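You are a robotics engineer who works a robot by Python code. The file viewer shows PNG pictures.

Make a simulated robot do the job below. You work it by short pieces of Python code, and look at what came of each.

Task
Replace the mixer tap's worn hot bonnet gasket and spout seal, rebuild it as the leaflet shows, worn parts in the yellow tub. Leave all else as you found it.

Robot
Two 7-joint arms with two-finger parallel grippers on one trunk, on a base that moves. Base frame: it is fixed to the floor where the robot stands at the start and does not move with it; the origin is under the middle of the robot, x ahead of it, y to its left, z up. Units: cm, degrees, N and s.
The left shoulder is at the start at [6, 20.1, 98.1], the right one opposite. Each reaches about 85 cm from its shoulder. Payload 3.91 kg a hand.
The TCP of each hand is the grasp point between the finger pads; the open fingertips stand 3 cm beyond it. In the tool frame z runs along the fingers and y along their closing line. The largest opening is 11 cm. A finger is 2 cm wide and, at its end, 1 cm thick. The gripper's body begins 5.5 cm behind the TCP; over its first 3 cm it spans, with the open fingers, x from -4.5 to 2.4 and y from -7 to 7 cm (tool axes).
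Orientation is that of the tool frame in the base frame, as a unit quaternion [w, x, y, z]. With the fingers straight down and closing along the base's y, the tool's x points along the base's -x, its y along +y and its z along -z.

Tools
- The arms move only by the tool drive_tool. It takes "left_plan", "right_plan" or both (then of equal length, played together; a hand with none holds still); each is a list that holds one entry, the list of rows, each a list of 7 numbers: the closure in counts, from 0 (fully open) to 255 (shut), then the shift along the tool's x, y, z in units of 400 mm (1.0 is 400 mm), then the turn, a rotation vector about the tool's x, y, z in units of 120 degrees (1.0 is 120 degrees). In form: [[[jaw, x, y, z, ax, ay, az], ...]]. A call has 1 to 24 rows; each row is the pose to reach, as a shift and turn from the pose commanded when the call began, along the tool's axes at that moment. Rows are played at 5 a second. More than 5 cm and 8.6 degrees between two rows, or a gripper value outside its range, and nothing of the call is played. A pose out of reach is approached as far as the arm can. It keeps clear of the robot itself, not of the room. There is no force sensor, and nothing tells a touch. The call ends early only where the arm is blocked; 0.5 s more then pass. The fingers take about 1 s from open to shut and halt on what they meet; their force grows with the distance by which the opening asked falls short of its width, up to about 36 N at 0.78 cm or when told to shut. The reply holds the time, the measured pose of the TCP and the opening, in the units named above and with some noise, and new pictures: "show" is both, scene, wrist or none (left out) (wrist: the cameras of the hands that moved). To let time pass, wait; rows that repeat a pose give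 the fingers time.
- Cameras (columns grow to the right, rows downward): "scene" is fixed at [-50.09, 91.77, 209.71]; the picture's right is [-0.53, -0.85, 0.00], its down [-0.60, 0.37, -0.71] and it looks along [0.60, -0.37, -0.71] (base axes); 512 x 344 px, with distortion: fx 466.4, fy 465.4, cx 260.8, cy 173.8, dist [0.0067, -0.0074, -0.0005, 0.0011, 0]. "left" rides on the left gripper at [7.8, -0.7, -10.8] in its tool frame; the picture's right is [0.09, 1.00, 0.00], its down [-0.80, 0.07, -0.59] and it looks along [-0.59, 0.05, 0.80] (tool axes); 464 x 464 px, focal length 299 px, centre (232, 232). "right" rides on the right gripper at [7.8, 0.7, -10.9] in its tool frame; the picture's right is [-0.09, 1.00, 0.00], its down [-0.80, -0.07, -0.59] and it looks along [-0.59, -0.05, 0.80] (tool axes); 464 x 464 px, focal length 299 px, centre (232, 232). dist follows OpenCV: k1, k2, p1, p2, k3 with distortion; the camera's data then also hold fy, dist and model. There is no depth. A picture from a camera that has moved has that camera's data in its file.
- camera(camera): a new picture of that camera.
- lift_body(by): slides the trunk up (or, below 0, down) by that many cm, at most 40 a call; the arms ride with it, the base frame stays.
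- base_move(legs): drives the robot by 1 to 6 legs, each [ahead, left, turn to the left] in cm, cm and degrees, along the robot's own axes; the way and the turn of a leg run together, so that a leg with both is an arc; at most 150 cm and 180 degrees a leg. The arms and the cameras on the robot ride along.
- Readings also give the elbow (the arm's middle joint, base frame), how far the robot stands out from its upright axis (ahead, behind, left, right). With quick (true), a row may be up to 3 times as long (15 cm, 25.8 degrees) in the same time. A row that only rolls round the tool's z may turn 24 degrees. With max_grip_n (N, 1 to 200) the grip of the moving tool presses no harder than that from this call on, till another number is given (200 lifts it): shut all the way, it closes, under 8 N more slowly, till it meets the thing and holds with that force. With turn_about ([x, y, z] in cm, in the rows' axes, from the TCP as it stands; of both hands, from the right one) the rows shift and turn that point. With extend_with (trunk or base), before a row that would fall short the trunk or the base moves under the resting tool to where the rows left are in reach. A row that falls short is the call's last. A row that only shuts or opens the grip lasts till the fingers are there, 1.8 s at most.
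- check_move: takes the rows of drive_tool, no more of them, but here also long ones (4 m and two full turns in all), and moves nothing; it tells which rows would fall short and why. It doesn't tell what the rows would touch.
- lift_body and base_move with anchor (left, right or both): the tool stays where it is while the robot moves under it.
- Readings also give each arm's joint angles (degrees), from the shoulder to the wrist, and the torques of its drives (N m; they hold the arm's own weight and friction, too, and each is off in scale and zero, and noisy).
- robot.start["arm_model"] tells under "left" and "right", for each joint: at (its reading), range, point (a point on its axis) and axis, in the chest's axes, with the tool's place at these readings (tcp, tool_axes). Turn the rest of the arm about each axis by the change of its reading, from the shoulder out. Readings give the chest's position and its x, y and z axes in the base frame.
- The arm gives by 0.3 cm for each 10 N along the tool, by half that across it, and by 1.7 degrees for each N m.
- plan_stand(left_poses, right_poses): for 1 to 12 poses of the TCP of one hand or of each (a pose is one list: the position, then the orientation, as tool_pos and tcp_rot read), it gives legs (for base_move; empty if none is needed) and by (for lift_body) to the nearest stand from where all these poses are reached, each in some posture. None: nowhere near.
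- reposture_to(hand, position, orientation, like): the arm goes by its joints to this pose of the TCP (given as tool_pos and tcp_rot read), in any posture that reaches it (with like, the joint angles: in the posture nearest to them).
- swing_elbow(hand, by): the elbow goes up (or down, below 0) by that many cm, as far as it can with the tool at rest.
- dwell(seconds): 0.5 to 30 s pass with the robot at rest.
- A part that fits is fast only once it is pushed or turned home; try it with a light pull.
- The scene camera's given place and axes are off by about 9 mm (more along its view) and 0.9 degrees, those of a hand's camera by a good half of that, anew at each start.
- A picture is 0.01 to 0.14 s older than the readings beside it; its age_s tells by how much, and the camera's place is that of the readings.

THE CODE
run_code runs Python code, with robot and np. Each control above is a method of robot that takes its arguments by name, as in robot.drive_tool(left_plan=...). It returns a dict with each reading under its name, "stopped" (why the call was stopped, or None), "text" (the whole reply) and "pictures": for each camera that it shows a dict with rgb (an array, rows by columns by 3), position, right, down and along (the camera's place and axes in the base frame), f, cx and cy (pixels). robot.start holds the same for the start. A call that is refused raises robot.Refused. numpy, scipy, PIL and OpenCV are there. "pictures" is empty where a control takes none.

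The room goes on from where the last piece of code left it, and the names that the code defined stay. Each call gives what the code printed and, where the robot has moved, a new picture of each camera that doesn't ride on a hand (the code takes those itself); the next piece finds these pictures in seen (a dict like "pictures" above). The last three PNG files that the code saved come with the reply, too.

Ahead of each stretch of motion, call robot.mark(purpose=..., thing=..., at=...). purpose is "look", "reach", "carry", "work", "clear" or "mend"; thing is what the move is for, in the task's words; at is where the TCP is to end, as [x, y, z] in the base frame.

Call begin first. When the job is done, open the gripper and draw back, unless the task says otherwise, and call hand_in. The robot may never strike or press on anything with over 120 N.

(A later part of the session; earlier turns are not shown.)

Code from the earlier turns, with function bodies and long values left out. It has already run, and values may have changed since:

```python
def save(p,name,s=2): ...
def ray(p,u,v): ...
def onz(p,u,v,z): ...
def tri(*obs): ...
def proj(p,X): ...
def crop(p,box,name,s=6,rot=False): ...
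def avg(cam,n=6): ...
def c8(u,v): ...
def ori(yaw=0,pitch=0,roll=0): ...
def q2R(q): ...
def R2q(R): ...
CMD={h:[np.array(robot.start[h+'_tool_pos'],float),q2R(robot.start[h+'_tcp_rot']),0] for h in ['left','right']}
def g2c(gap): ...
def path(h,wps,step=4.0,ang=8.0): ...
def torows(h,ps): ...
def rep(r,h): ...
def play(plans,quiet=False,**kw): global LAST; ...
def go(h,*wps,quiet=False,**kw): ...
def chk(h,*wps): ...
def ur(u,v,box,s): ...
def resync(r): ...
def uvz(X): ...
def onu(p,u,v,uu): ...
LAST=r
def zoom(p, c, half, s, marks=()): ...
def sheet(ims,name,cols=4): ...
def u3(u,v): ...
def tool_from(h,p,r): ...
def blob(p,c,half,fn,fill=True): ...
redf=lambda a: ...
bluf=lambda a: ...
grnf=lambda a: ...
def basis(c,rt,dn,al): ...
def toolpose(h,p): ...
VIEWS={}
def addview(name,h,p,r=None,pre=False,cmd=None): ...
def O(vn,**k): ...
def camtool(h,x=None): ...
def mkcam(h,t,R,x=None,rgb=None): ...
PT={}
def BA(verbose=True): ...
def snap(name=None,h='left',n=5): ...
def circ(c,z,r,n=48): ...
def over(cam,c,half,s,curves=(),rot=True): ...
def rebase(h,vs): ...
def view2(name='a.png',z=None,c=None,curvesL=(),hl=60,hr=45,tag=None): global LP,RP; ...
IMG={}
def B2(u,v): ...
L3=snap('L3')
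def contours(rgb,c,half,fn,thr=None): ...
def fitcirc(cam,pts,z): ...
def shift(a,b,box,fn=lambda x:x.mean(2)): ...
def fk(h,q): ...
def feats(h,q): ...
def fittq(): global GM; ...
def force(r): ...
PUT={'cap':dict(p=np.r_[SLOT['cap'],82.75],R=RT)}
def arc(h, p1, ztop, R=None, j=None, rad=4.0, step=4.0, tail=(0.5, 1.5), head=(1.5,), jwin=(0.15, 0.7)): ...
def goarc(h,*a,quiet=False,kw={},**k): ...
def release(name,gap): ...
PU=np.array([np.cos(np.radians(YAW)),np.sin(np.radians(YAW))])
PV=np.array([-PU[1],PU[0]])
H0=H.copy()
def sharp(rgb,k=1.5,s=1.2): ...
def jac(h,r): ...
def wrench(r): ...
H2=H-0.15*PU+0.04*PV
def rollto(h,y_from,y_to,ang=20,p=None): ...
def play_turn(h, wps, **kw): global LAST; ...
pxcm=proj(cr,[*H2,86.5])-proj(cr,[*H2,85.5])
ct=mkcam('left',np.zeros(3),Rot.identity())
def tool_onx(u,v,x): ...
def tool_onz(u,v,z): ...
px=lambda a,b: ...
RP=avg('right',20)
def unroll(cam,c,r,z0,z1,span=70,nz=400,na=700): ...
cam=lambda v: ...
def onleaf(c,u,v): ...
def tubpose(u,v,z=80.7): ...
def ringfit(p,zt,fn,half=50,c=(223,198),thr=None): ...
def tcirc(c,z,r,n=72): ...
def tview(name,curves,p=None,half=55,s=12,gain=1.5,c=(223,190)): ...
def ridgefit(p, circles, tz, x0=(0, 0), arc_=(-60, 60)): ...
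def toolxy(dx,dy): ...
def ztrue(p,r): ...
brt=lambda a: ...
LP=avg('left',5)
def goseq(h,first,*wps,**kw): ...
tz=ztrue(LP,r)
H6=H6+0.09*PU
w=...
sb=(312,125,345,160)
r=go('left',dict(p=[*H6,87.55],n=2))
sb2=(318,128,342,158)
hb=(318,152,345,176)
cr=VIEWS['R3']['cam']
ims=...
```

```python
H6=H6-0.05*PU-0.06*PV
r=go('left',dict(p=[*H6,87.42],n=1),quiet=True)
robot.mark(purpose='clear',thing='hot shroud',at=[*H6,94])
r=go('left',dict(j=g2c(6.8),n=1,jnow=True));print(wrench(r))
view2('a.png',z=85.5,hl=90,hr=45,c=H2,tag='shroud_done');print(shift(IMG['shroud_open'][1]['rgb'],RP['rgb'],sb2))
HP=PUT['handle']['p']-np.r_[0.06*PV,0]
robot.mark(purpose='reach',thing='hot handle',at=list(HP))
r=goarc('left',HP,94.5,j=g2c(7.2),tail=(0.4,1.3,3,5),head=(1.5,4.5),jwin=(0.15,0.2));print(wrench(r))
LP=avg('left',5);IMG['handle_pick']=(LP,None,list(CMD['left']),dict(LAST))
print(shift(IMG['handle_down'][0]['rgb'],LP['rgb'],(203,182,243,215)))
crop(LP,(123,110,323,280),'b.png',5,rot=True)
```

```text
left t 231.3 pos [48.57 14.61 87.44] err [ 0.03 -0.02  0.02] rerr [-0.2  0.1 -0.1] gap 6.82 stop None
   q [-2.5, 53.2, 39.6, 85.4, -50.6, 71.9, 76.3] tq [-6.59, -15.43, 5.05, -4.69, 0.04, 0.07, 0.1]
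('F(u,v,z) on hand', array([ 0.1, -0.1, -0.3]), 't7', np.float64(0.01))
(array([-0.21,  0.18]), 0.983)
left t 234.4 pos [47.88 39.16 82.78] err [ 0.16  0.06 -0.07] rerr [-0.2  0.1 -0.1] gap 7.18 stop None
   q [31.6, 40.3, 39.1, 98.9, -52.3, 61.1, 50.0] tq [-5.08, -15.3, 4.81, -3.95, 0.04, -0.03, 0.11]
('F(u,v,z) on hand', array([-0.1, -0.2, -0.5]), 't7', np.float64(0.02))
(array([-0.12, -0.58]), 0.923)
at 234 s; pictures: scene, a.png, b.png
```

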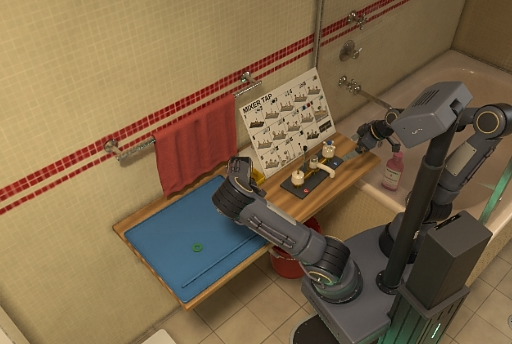

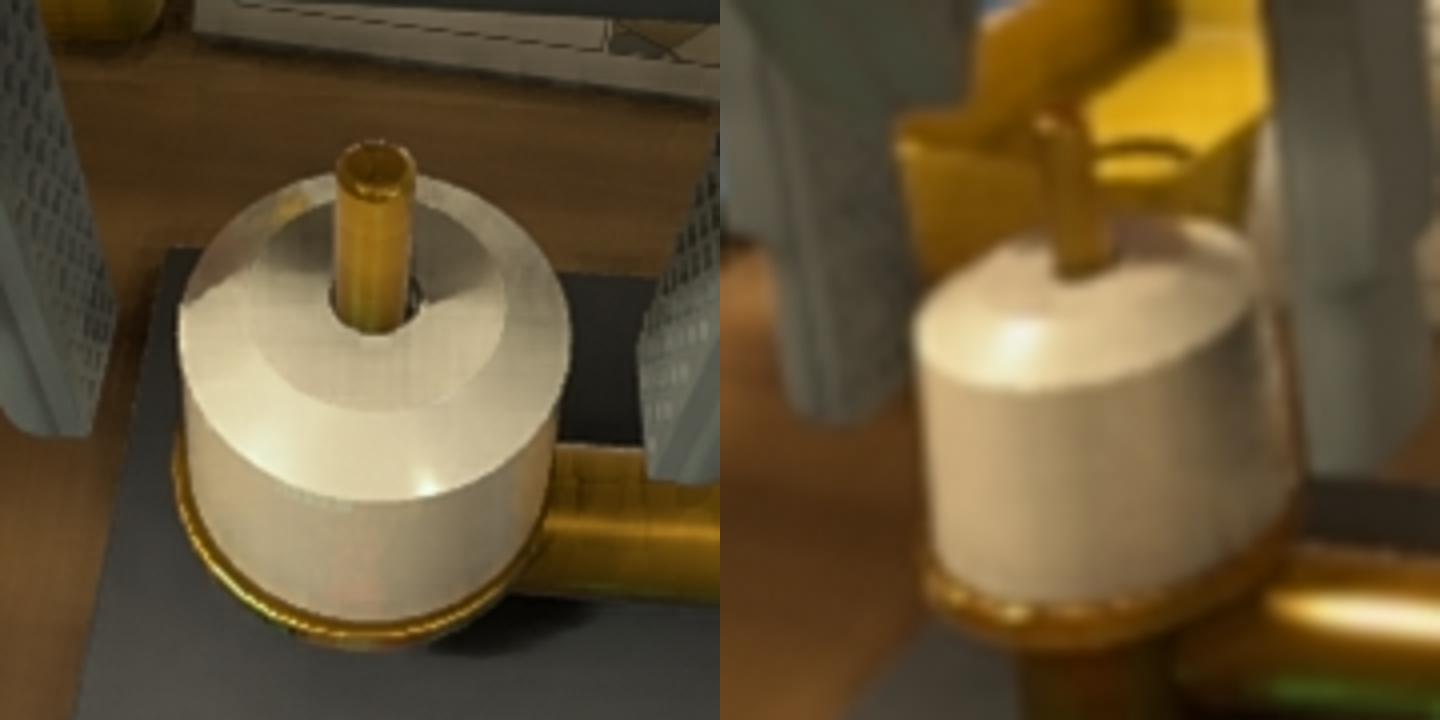

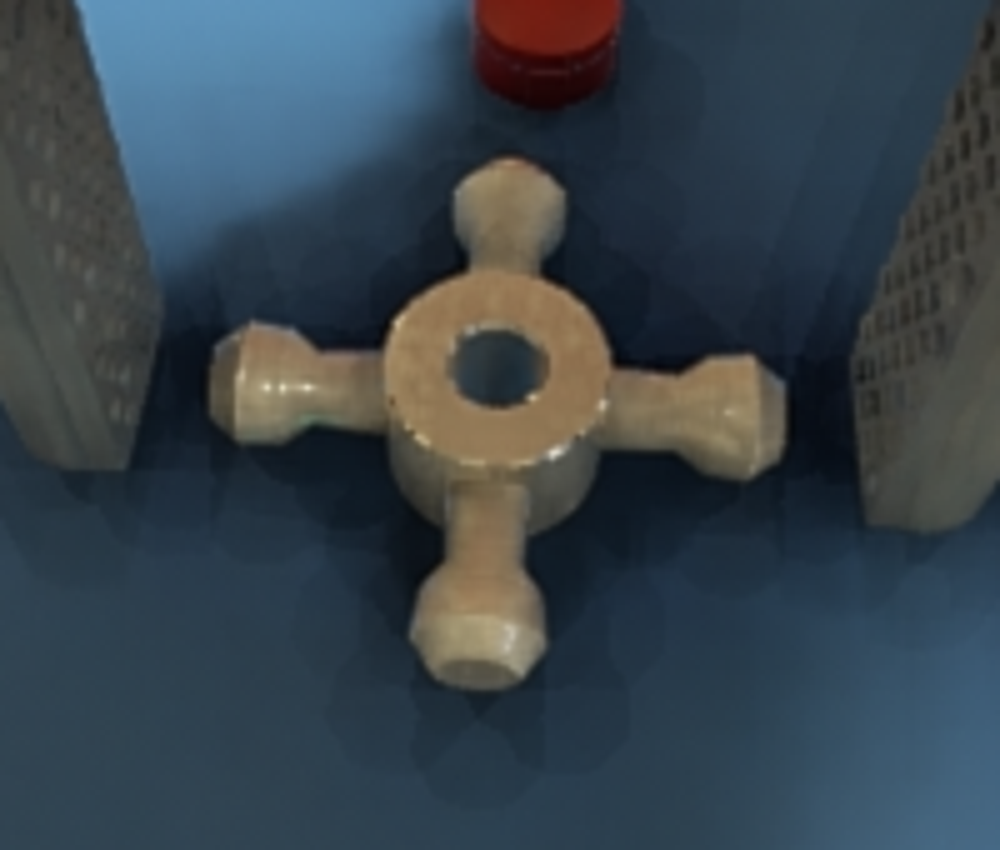

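```python
r=go('left',dict(j=255,n=1),max_grip_n=25);print(wrench(r))
LP=avg('left',5);print('in hand',shift(IMG['handle_down'][0]['rgb'],LP['rgb'],(203,182,243,215)))
H7=H6.copy()
robot.mark(purpose='carry',thing='hot handle',at=[*H7,90.1])
r=goarc('left',[*H7,92.9],95.5,tail=(0.4,1.2),head=(1.0,3.5));print(wrench(r))
view2('a.png',z=88.5,hl=90,hr=45,c=H0,tag='handle_hover2');tz=ztrue(LP,r)
print('vs up',shift(IMG['handle_up'][0]['rgb'],LP['rgb'],(203,182,243,215)))
def qpos(p,tz):
    # Q label centre in the tool frame
    X=CMD['left'][1].inv().apply(np.r_[PT['Q'][:2]-H0,0]); X[2]=tz-PT['Q'][2]
    m,e=blob(p,proj(ct,X),24,redf); return tool_onz(*m,X[2])[:2].round(3)
for t in ['handle_open','handle_grip','handle_up','handle_hover2','cap_open','cap_grip','cap_up','shroud_done','ring_in1','ring_hover2','shroud_in1']:
    z_=ztrue(IMG[t][0],IMG[t][3]);print(t,z_,qpos(IMG[t][0],z_))
```

```text
left t 236.5 pos [47.85 39.16 82.83] err [ 0.13  0.06 -0.02] rerr [-0.3 -0.1 -0.1] gap 5.54 stop None
   q [31.6, 40.1, 39.0, 99.1, -52.3, 60.9, 50.0] tq [-5.7, -14.64, 4.82, -4.14, 0.03, 0.05, 0.1]
('F(u,v,z) on hand', array([ 0.1, -0.1, -0.7]), 't7', np.float64(0.01))
in hand (array([-0.81,  0.41]), 0.894)
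left t 239.3 pos [48.72 14.49 92.91] err [ 0.18 -0.14  0.01] rerr [-0.2  0.1 -0.1] gap 5.54 stop None
   q [-3.5, 49.5, 43.0, 81.6, -47.7, 79.1, 74.4] tq [-6.1, -15.71, 4.94, -5.27, 0.05, 0.06, 0.03]
('F(u,v,z) on hand', array([-0. , -0.3, -0.7]), 't7', np.float64(-0.06))
vs up (array([-0.07,  0.8 ]), 0.941)
handle_open 90.21 [4.258 0.047]
handle_grip 90.22 [4.259 0.085]
handle_up 93.88 [4.336 0.04 ]
handle_hover2 92.93 [4.332 0.084]
cap_open 91.63 [ 4.226e+00 -3.000e-03]
cap_grip 91.66 [4.283 0.031]
cap_up 94.53 [4.31  0.082]
shroud_done 87.45 [4.327 0.005]
ring_in1 91.54 [ 4.179 -0.085]
ring_hover2 92.44 [ 4.208 -0.046]
shroud_in1 89.42 [ 4.328 -0.005]
at 239 s; pictures: scene, a.png
```

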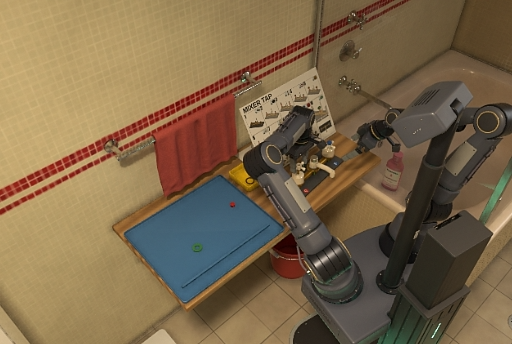

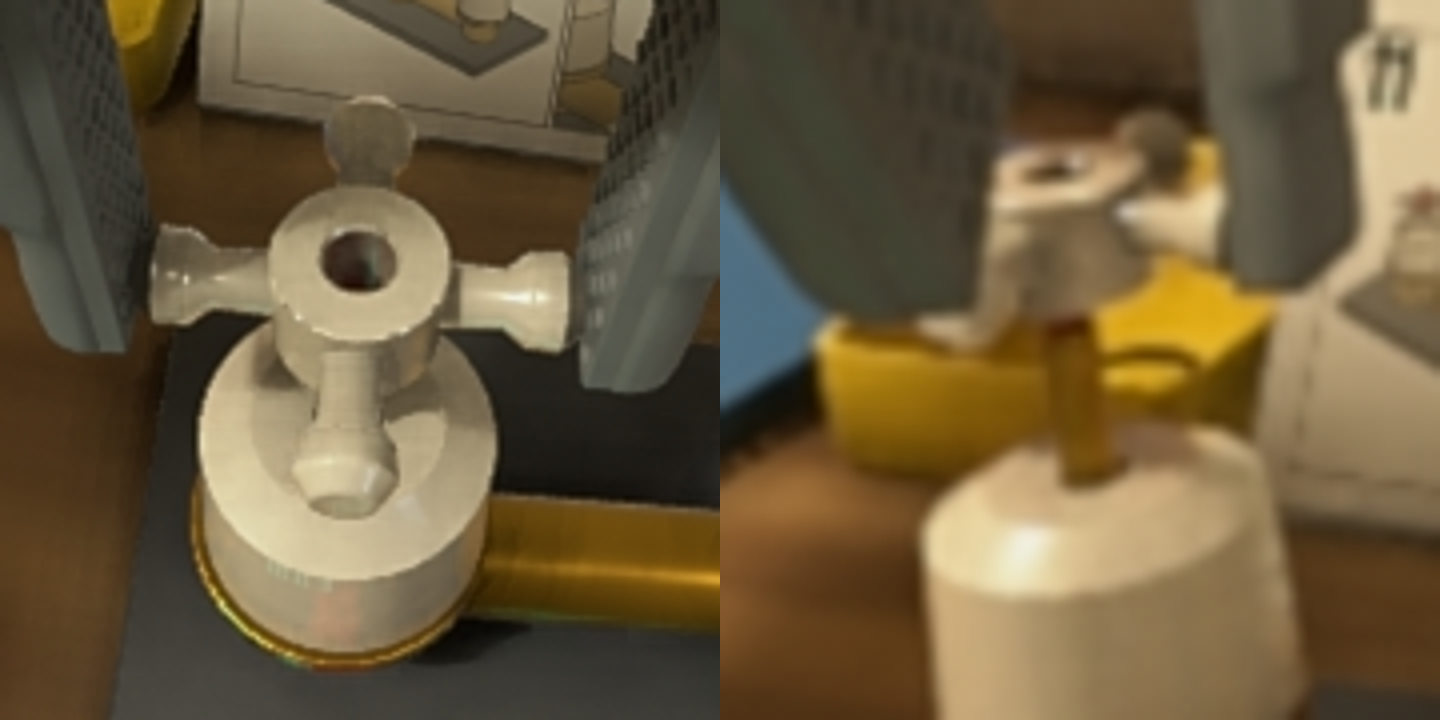

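```python
H7=H7-0.08*PU+0.10*PV
robot.mark(purpose='work',thing='hot handle',at=[*H7,90.0])
r=go('left',dict(p=[*H7,92.7],n=1),dict(p=[*H7,91.9],n=4));w=wrench(r);print(w)
view2('a.png',z=88,hl=90,hr=45,c=H0,tag='handle_in1');tz=ztrue(LP,r);print(tz,qpos(LP,tz))
if w[1][2]<2:
    r=go('left',dict(p=[*H7,90.6],n=2),dict(p=[*H7,89.85],n=3));w=wrench(r);print(w)
    view2('b.png',z=87.5,hl=90,hr=45,c=H0,tag='handle_in2');print(ztrue(LP,r))
    print(shift(IMG['handle_open'][1]['rgb'],RP['rgb'],hb))
```

```text
left t 240.6 pos [48.49 14.58 91.98] err [ 0.06 -0.12  0.08] rerr [-0.2  0.1 -0.1] gap 5.54 stop None
   q [-3.1, 49.8, 42.4, 82.9, -48.1, 77.6, 74.8] tq [-5.73, -14.92, 4.64, -5.29, -0.06, -0.06, 0.05]
('F(u,v,z) on hand', array([-0.7,  0.1,  0.8]), 't7', np.float64(-0.04))
92.04 [ 4.189 -0.069]
left t 241.8 pos [48.43 14.63 90.1 ] err [ 0.   -0.07  0.25] rerr [-0.3 -0.1 -0.1] gap 5.54 stop None
   q [-2.8, 51.0, 41.3, 84.3, -49.0, 75.1, 75.5] tq [-5.2, -12.86, 3.42, -3.07, 0.07, -0.26, 0.03]
('F(u,v,z) on hand', array([-0.2,  1. ,  7.8]), 't7', np.float64(-0.06))
90.11
(array([ 0.23, -0.53]), 0.933)
at 242 s; pictures: scene, a.png, b.png
```

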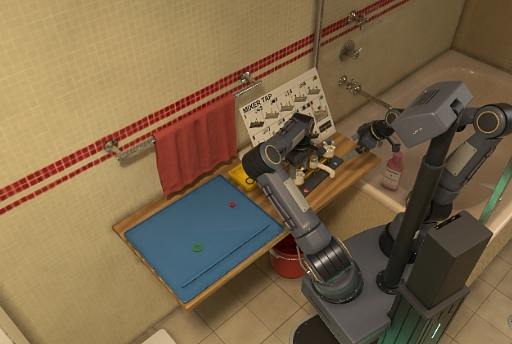

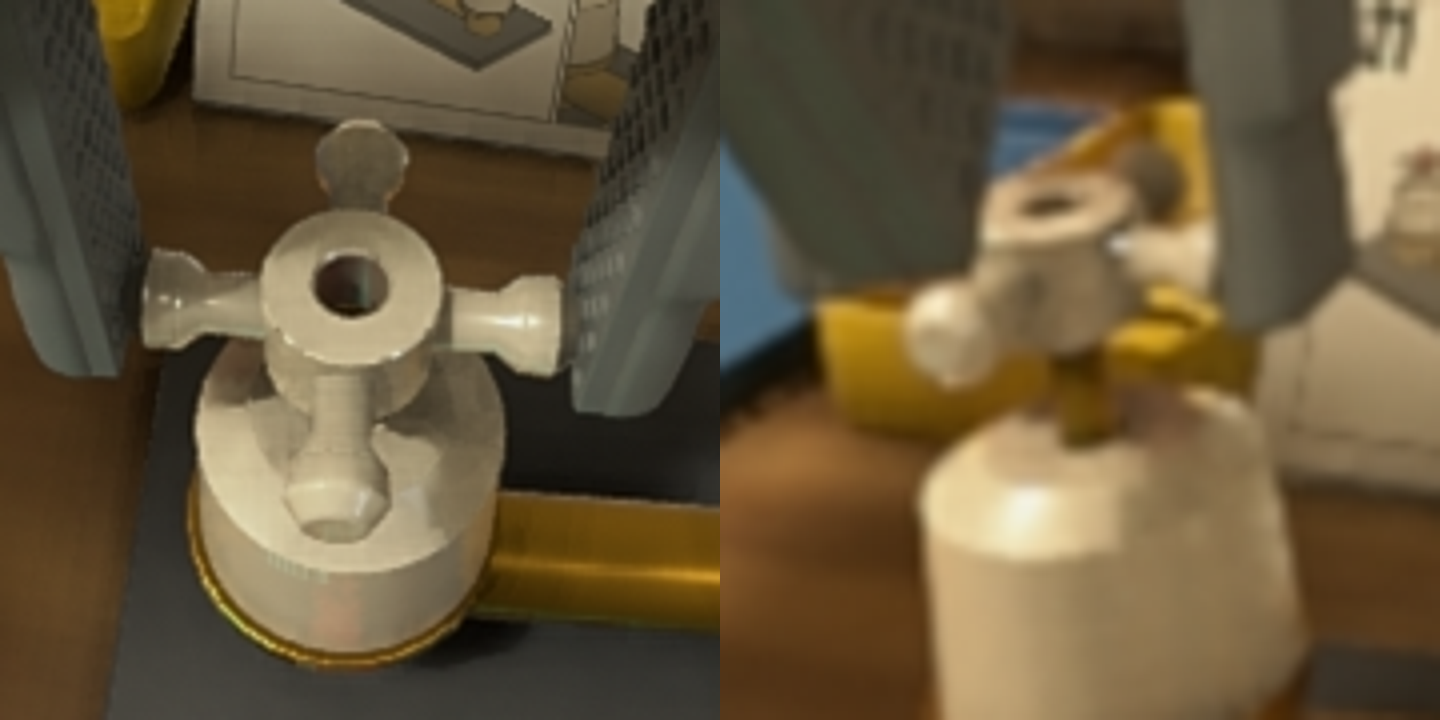

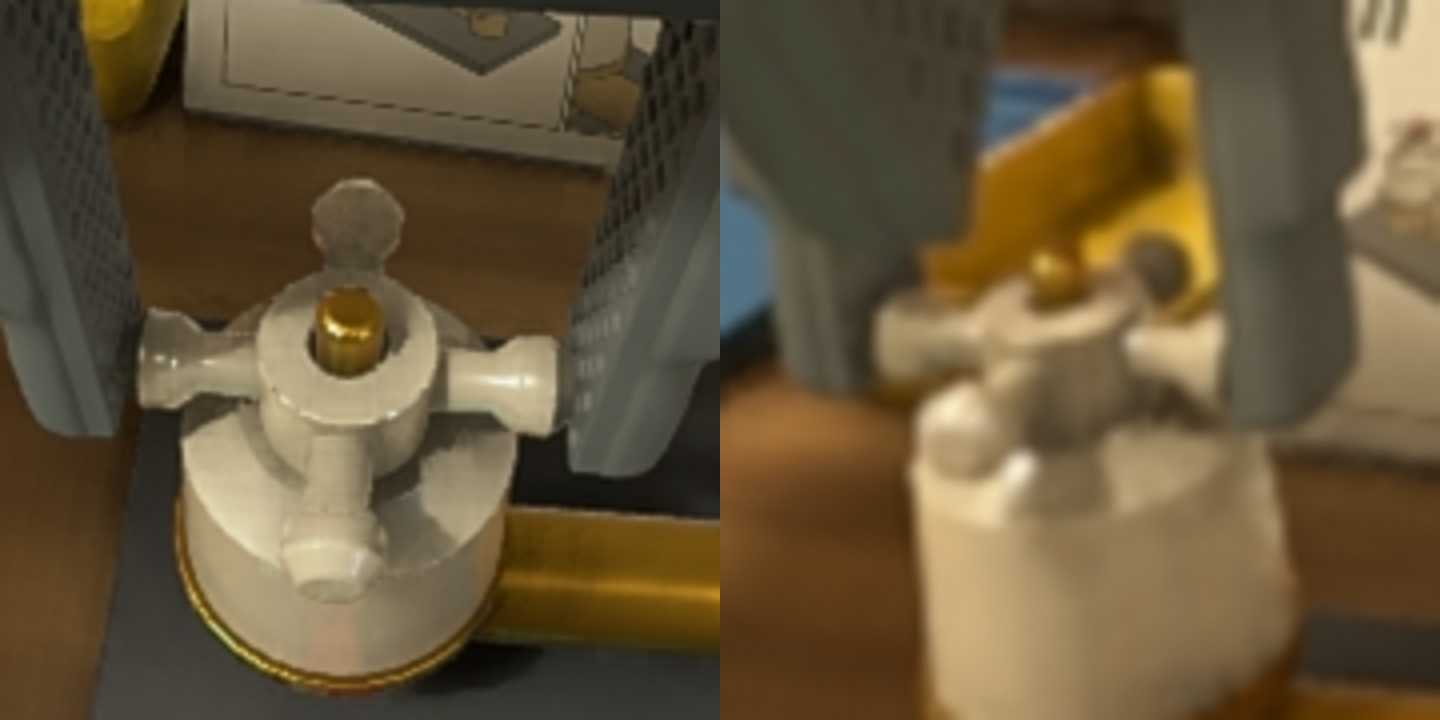

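```python
r=go('left',dict(p=[*H7,89.65],n=1));print(wrench(r))
RP=avg('right',4);LP=avg('left',3);print(ztrue(LP,r),shift(IMG['handle_open'][1]['rgb'],RP['rgb'],hb))
r=go('left',dict(p=[*H7,90.35],n=2));print(wrench(r))
view2('a.png',z=87.5,hl=90,hr=45,c=H0,tag='handle_pull');print(ztrue(LP,r),shift(IMG['handle_open'][1]['rgb'],RP['rgb'],hb))
```

```text
left t 242.2 pos [48.43 14.63 90.1 ] err [ 0.   -0.07  0.45] rerr [-0.3 -0.1 -0.1] gap 5.54 stop None
   q [-2.8, 51.0, 41.3, 84.2, -49.0, 75.0, 75.4] tq [-5.37, -10.37, 2.37, -2.98, 0.03, -0.32, 0.05]
('F(u,v,z) on hand', array([-0.4,  1.5, 11.9]), 't7', np.float64(-0.04))
90.1 (array([ 0.22, -0.31]), 0.934)
left t 243.0 pos [48.3  14.69 90.24] err [-0.13 -0.01 -0.11] rerr [-0.2  0.1 -0.1] gap 5.54 stop None
   q [-3.0, 50.7, 41.2, 84.1, -48.7, 75.3, 75.3] tq [-6.62, -15.89, 5.14, -4.92, 0.08, 0.09, 0.1]
('F(u,v,z) on hand', array([ 0.3, -0.3, -1.3]), 't7', np.float64(0.01))
90.28 (array([0.79, 1.06]), 0.869)
at 243 s; pictures: scene, a.png
```

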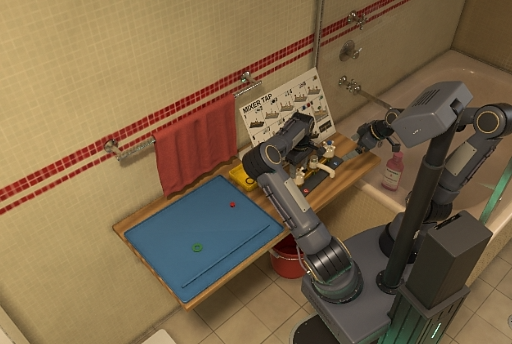

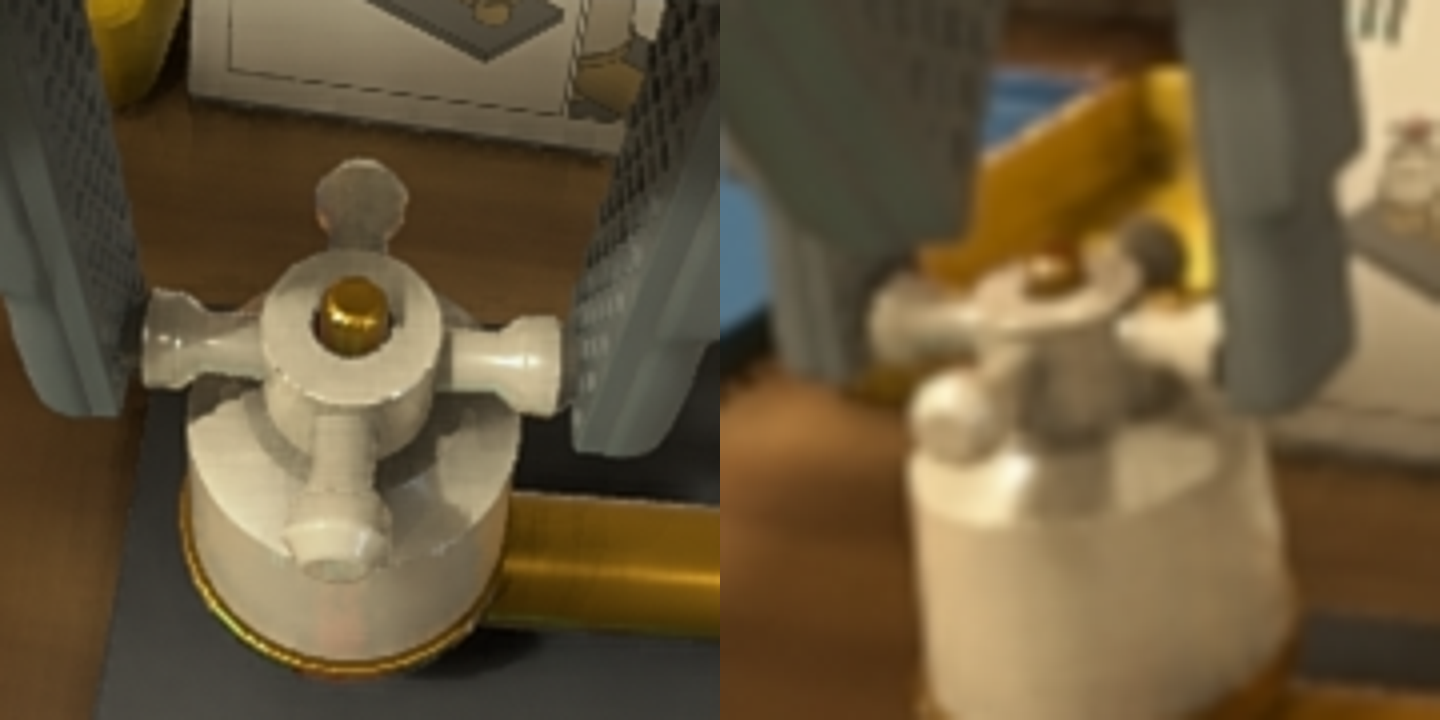

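```python
H8=H7+0.08*PU-0.04*PV
r=go('left',dict(p=[*H8,90.02],n=2));print(wrench(r))
robot.mark(purpose='clear',thing='hot handle',at=[*H8,95])
r=go('left',dict(j=g2c(7.2),n=1,jnow=True));print(wrench(r))
view2('a.png',z=87.5,hl=90,hr=45,c=H0,tag='handle_done');print(shift(IMG['handle_open'][1]['rgb'],RP['rgb'],hb))
CP=PUT['cap']['p']+[0,0,0.0]
robot.mark(purpose='reach',thing='hot index cap',at=list(CP))
r=goarc('left',CP,95,j=g2c(3.2),tail=(0.4,1.2,2.8,5),head=(1.2,3.5),jwin=(0.3,0.8));print(wrench(r))
LP=avg('left',5);IMG['cap_pick']=(LP,None,list(CMD['left']),dict(LAST))
print(shift(L3['rgb'],LP['rgb'],(203,174,245,222),redf))
crop(LP,(123,110,323,280),'b.png',5,rot=True)
```

```text
left t 243.6 pos [48.59 14.52 90.09] err [ 0.07 -0.16  0.07] rerr [-0.3 -0.1 -0.1] gap 5.54 stop None
   q [-3.0, 51.0, 41.0, 84.0, -48.9, 75.1, 75.3] tq [-5.76, -14.26, 4.42, -4.42, -0.01, -0.02, 0.09]
('F(u,v,z) on hand', array([-0.3,  0.1,  2.6]), 't7', np.float64(-0.0))
left t 244.4 pos [48.66 14.65 90.15] err [ 0.14 -0.03  0.13] rerr [-0.2  0.1 -0.1] gap 7.18 stop None
   q [-3.0, 51.1, 41.0, 84.0, -48.9, 75.1, 75.2] tq [-6.58, -15.74, 5.07, -4.59, 0.01, 0.02, 0.11]
('F(u,v,z) on hand', array([ 0. , -0. , -0.5]), 't7', np.float64(0.02))
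(array([-0.37,  0.02]), 0.921)
left t 248.1 pos [53.06 40.67 82.64] err [ 0.07 -0.06 -0.11] rerr [-0.2 -0.1  0.1] gap 3.14 stop None
   q [29.4, 46.5, 38.3, 85.7, -52.4, 66.0, 44.3] tq [-6.52, -15.79, 4.86, -4.61, 0.03, 0.1, 0.14]
('F(u,v,z) on hand', array([ 0.1, -0.2, -0.2]), 't7', np.float64(0.05))
(array([-1.14,  1.27]), 0.888)
at 248 s; pictures: scene, a.png, b.png
```

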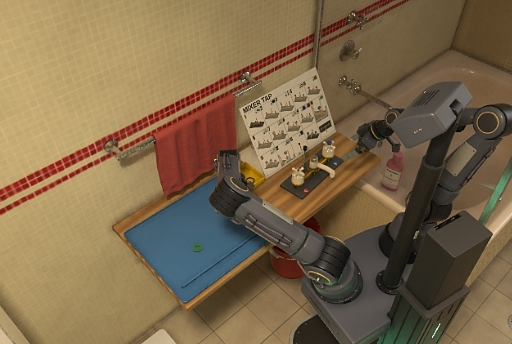

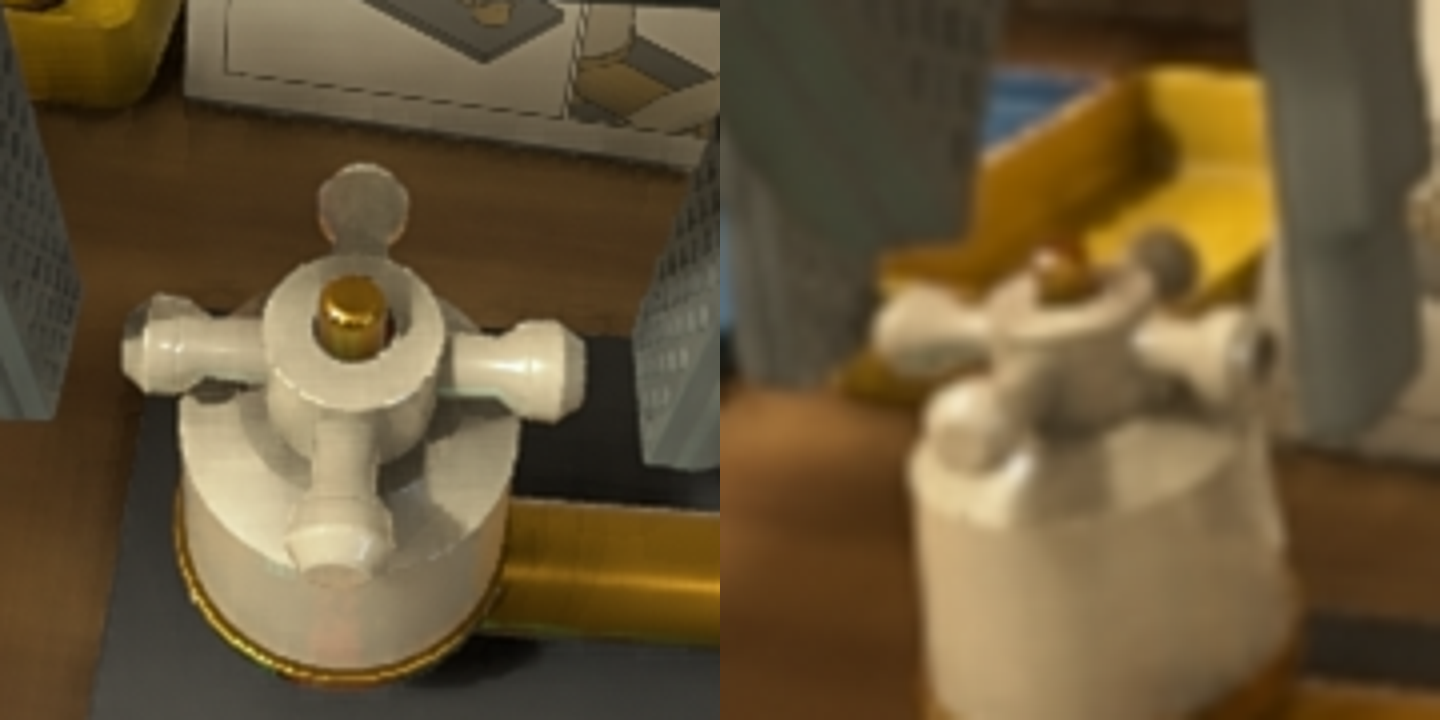

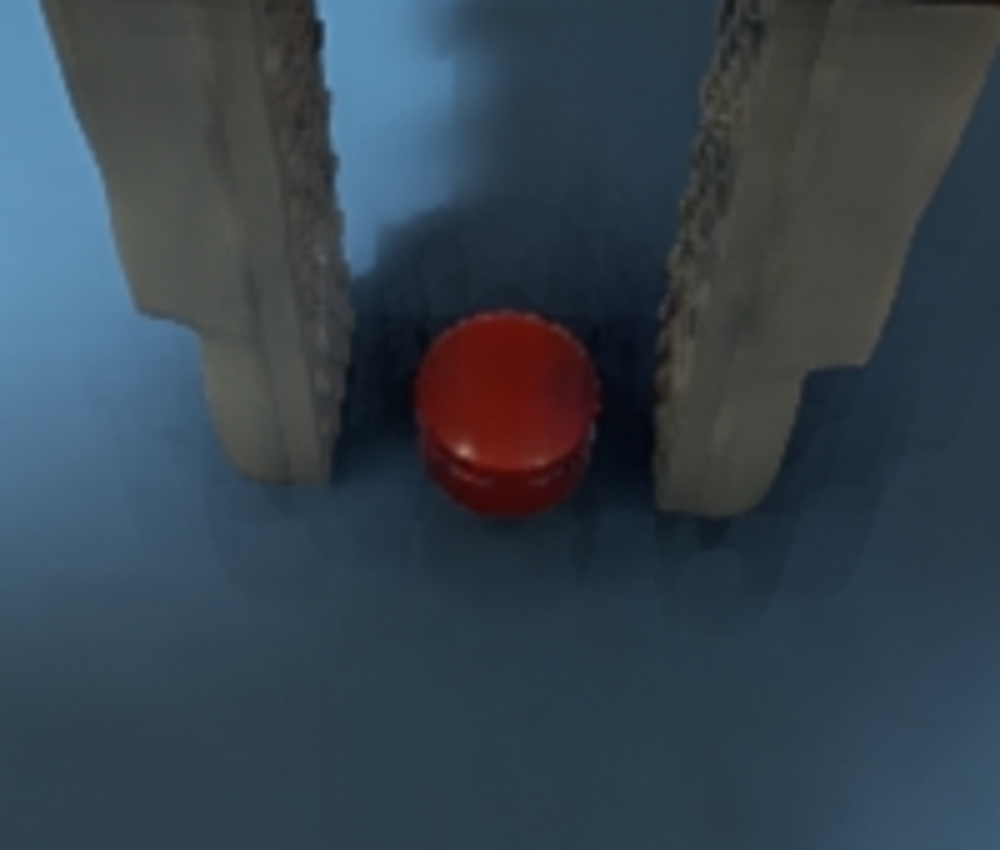

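```python
r=go('left',dict(p=CP+np.r_[-0.04*PV,0.08],j=255,n=1),max_grip_n=200);print(wrench(r))
H9=H0+0.0*PU+0.03*PV
robot.mark(purpose='carry',thing='hot index cap',at=[*H9,91.6])
r=goarc('left',[*H9,92.8],95.5,tail=(0.4,1.2),head=(1.0,3.5));print(wrench(r))
view2('a.png',z=89,hl=60,hr=45,c=H0,tag='cap_hover2');tz=ztrue(LP,r);print(tz,qpos(LP,tz))
ims=[over(dict(ct,rgb=IMG[t][0]['rgb']),(223,195),30,8,[tcirc((0.03,0),2.27,0.88)]) for t in ['cap_grip','cap_up','cap_hover2']]
sheet(ims,'b.png',3)
for t in ['cap_grip','cap_up']: print(t,shift(IMG[t][0]['rgb'],LP['rgb'],(207,182,240,218),redf))
```

```text
left t 249.1 pos [53.16 40.6  82.74] err [ 0.16 -0.09 -0.09] rerr [-0.2 -0.   0.1] gap 1.68 stop None
   q [29.3, 46.4, 38.3, 85.7, -52.3, 66.2, 44.3] tq [-6.15, -16.09, 4.97, -4.36, 0.03, 0.02, 0.09]
('F(u,v,z) on hand', array([-0. , -0.1,  0. ]), 't7', np.float64(-0.0))
left t 252.3 pos [48.76 14.43 92.76] err [ 0.25 -0.18 -0.04] rerr [-0.2 -0.   0.1] gap 1.68 stop None
   q [-3.3, 49.7, 43.2, 81.8, -48.0, 78.9, 74.8] tq [-6.2, -15.67, 5.08, -5.0, 0.07, 0.07, 0.07]
('F(u,v,z) on hand', array([ 0.2, -0.3, -0.7]), 't7', np.float64(-0.02))
92.85 [4.26  0.172]
cap_grip (array([-0.1 , -0.69]), 0.983)
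cap_up (array([-0.63,  0.01]), 0.951)
at 252 s; pictures: scene, a.png, b.png
```

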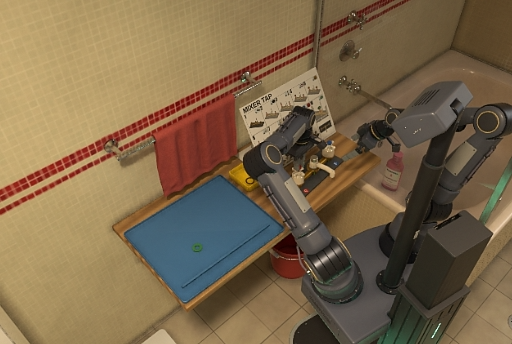

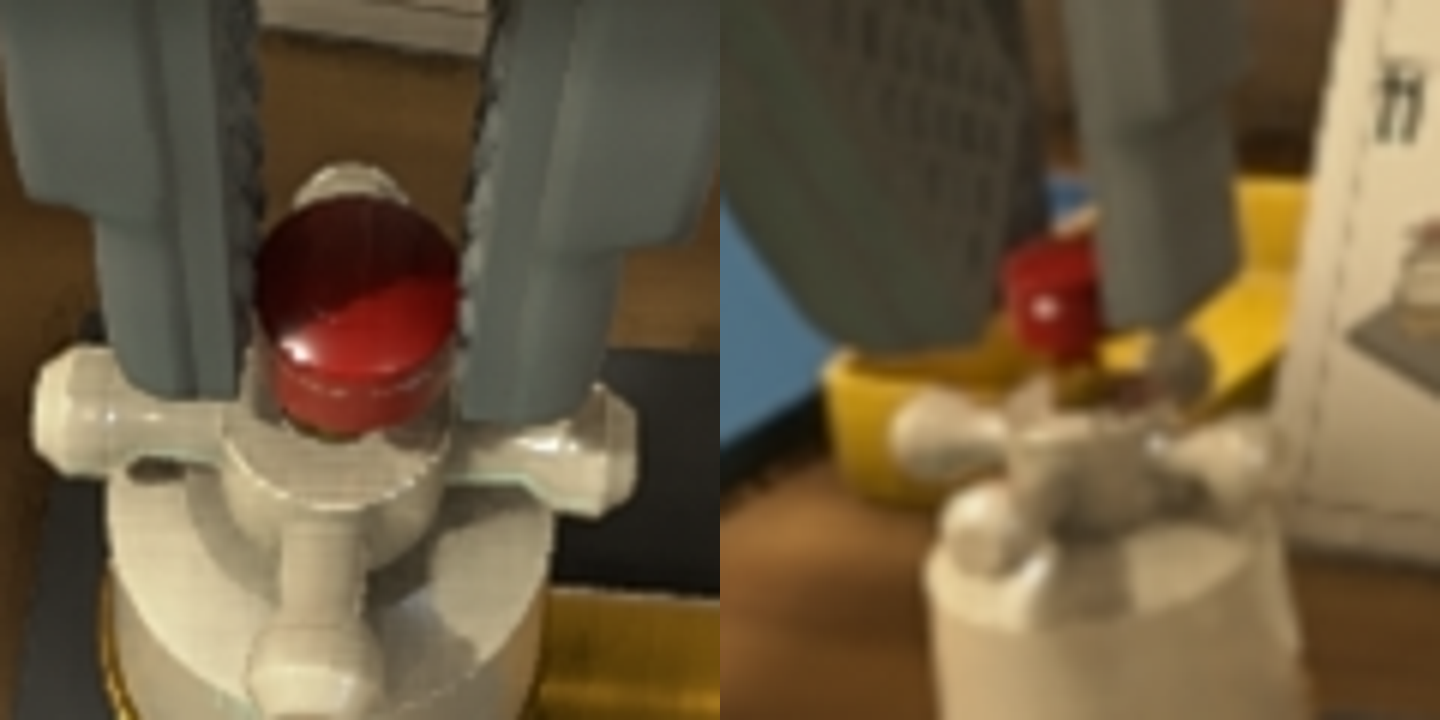

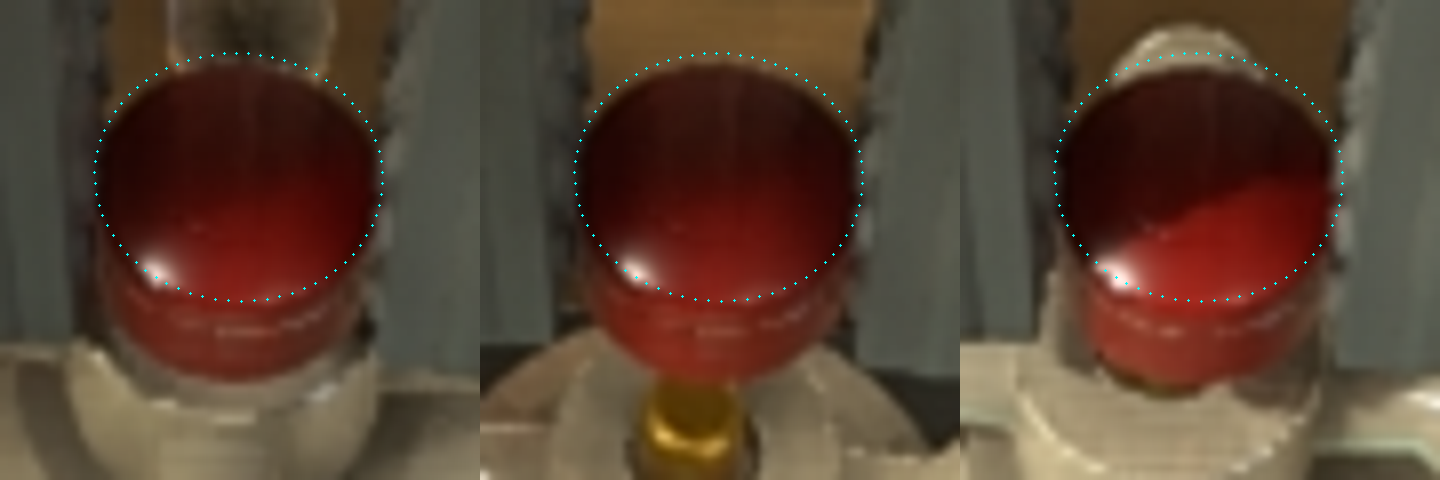

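```python
H9=H9+0.13*PV+0.02*PU
robot.mark(purpose='work',thing='hot index cap',at=[*H9,91.5])
r=go('left',dict(p=[*H9,92.6],n=1),dict(p=[*H9,91.95],n=3));w=wrench(r);print(w)
view2('a.png',z=88.7,hl=60,hr=45,c=H0,tag='cap_in1');tz=ztrue(LP,r);print(tz,qpos(LP,tz))
cb=(324,170,338,188)
print(shift(IMG['cap_grip'][1]['rgb'],RP['rgb'],(328,171,339,187),redf))
```

```text
left t 253.3 pos [48.54 14.55 91.94] err [ 0.05 -0.19 -0.01] rerr [-0.2 -0.   0.1] gap 1.68 stop None
   q [-2.9, 50.0, 42.7, 82.8, -48.4, 77.6, 75.0] tq [-6.04, -15.31, 4.89, -4.72, 0.0, -0.04, 0.12]
('F(u,v,z) on hand', array([-0.2,  0.1,  0.5]), 't7', np.float64(0.03))
92.02 [ 4.273 -0.04 ]
(array([0.76, 1.34]), 0.988)
at 253 s; pictures: scene, a.png
```

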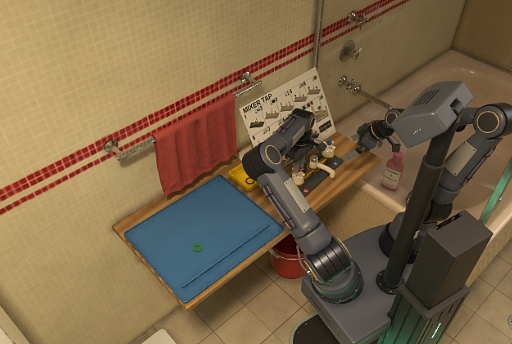

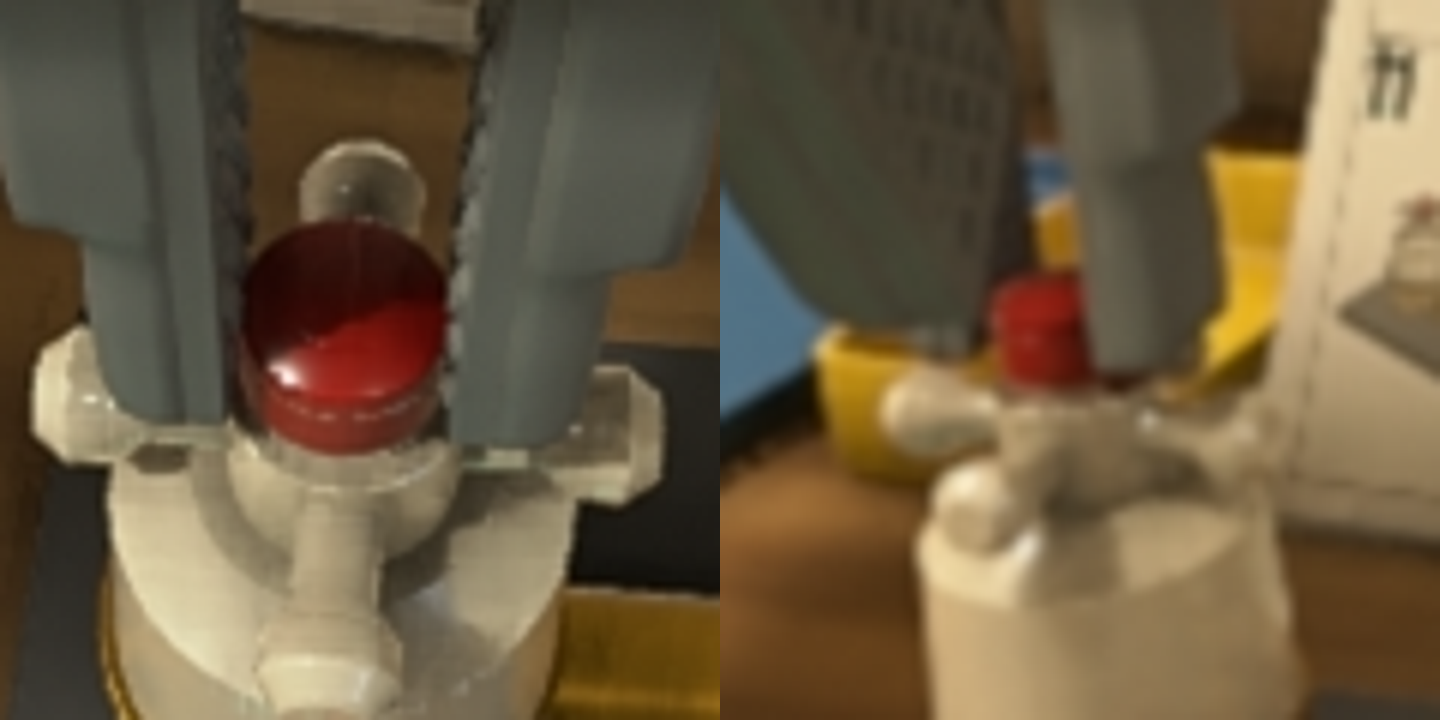

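```python
cb=(328,171,339,187)
H9=H9-0.04*PV
r=go('left',dict(p=[*H9,91.25],n=4));w=wrench(r);print(w)
view2('a.png',z=88.7,hl=60,hr=45,c=H0,tag='cap_press');tz=ztrue(LP,r);print(tz,qpos(LP,tz),shift(IMG['cap_grip'][1]['rgb'],RP['rgb'],cb,redf))
print('in hand',shift(IMG['cap_in1'][0]['rgb'],LP['rgb'],(207,182,240,218),redf))
```

```text
left t 254.5 pos [48.66 14.62 91.72] err [ 0.16 -0.08  0.47] rerr [-0.2 -0.1  0.1] gap 1.68 stop None
   q [-3.0, 50.2, 42.5, 82.8, -48.5, 77.3, 75.1] tq [-5.15, -10.39, 2.38, -3.19, 0.06, -0.2, 0.04]
('F(u,v,z) on hand', array([-0.3,  1.1, 11.4]), 't7', np.float64(-0.05))
91.76 [4.269 0.039] (array([-0.02, -0.28]), 0.976)
in hand (array([-0.02, -0.  ]), 0.998)
at 255 s; pictures: scene, a.png
```

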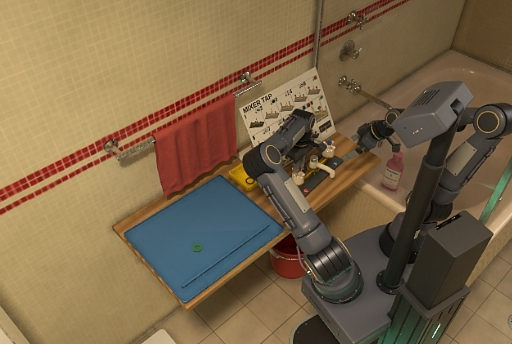

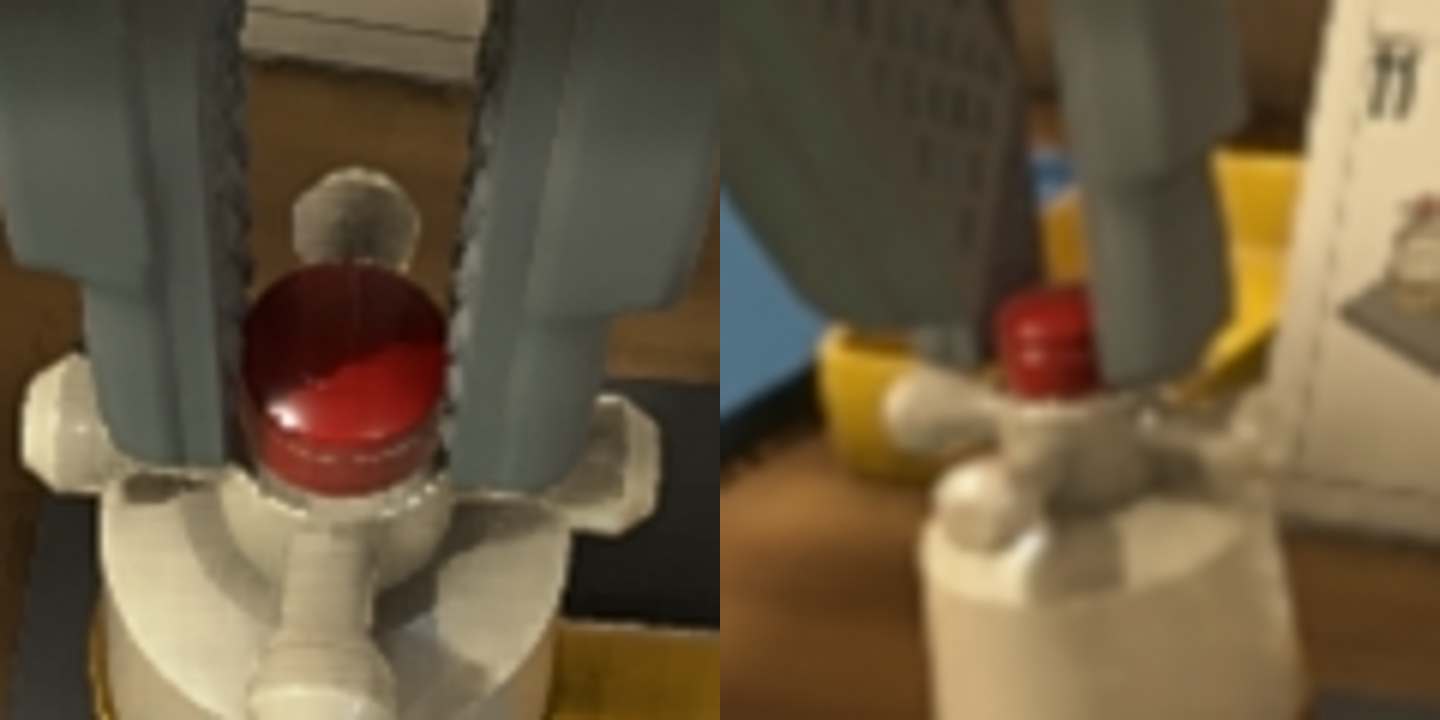

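```python
r=go('left',dict(p=[*H9,91.95],n=2));w=wrench(r);print(w)
view2('a.png',z=88.7,hl=60,hr=45,c=H0,tag='cap_pull');tz=ztrue(LP,r);print(tz,qpos(LP,tz),shift(IMG['cap_press'][1]['rgb'],RP['rgb'],cb,redf))
```

```text
left t 255.3 pos [48.6  14.46 91.89] err [ 0.1  -0.24 -0.06] rerr [-0.2 -0.   0.1] gap 1.68 stop None
   q [-3.1, 49.9, 42.5, 82.6, -48.1, 77.7, 74.9] tq [-6.59, -15.91, 5.21, -4.99, 0.01, 0.0, 0.1]
('F(u,v,z) on hand', array([-0. ,  0. , -1.2]), 't7', np.float64(0.01))
91.94 [4.287 0.009] (array([0.41, 1.61]), 0.984)
at 255 s; pictures: scene, a.png
```

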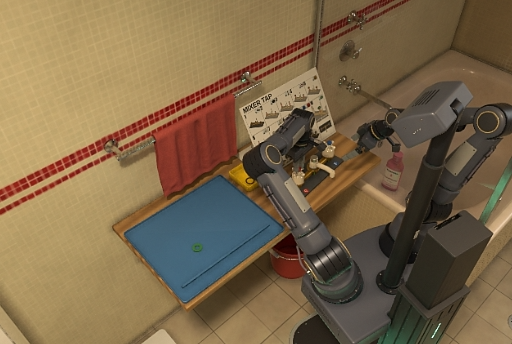

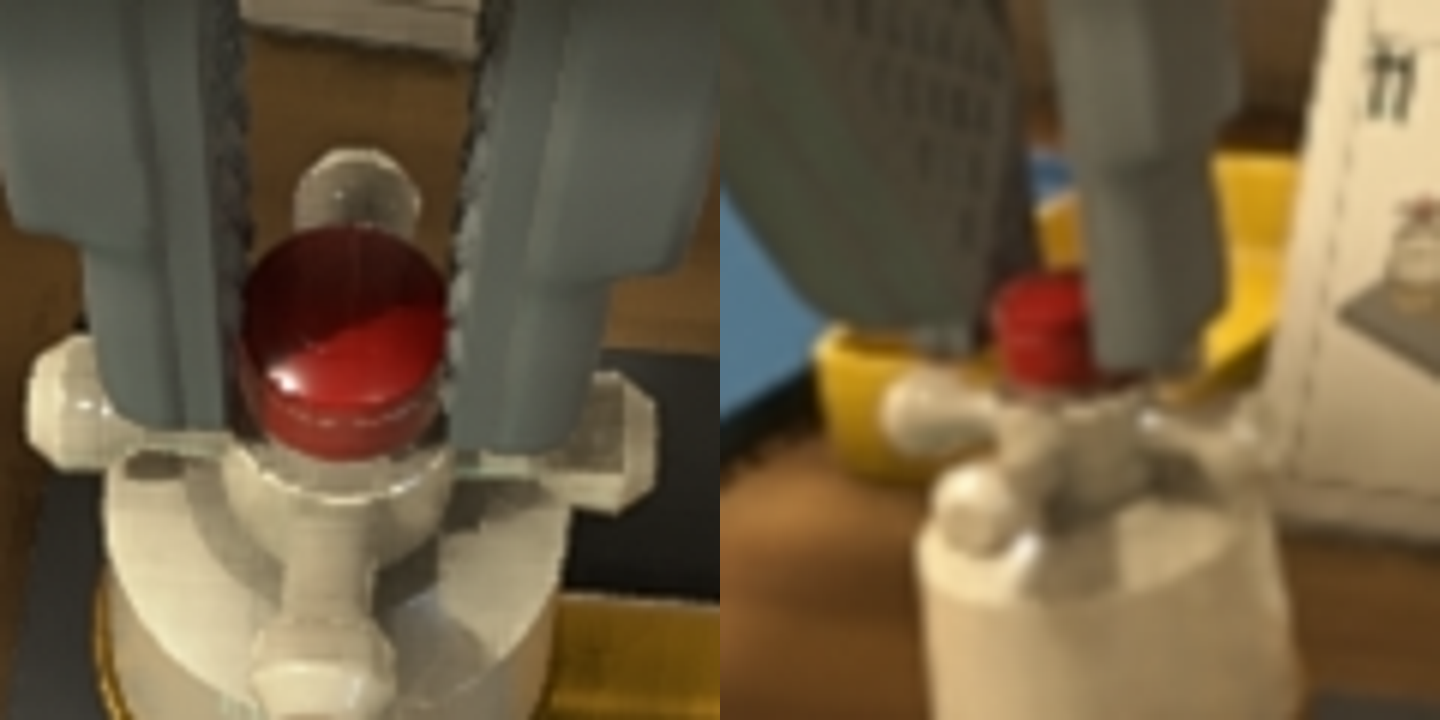

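```python
r=go('left',dict(p=[*H9,92.1],n=1));w=wrench(r);print(w)
view2('a.png',z=88.7,hl=60,hr=45,c=H0,tag='cap_pull2');tz=ztrue(LP,r);print(tz,qpos(LP,tz),shift(IMG['cap_press'][1]['rgb'],RP['rgb'],cb,redf))
ims=[over(dict(cr,rgb=sharp(IMG[t][1]['rgb'])),proj(cr,[*H0,88.5]),20,12) for t in ['cap_open','cap_grip','cap_in1','cap_press','cap_pull','cap_pull2']]
sheet(ims,'b.png',3)
```

```text
left t 255.6 pos [48.59 14.45 91.89] err [ 0.09 -0.25 -0.21] rerr [-0.1 -0.   0.1] gap 1.68 stop None
   q [-3.2, 49.9, 42.5, 82.6, -48.2, 77.7, 75.0] tq [-7.61, -17.16, 5.89, -5.29, 0.21, 0.02, 0.12]
('F(u,v,z) on hand', array([ 0.9,  0.2, -4.1]), 't7', np.float64(0.03))
91.95 [4.274 0.014] (array([0.37, 1.7 ]), 0.986)
at 256 s; pictures: scene, a.png, b.png
```

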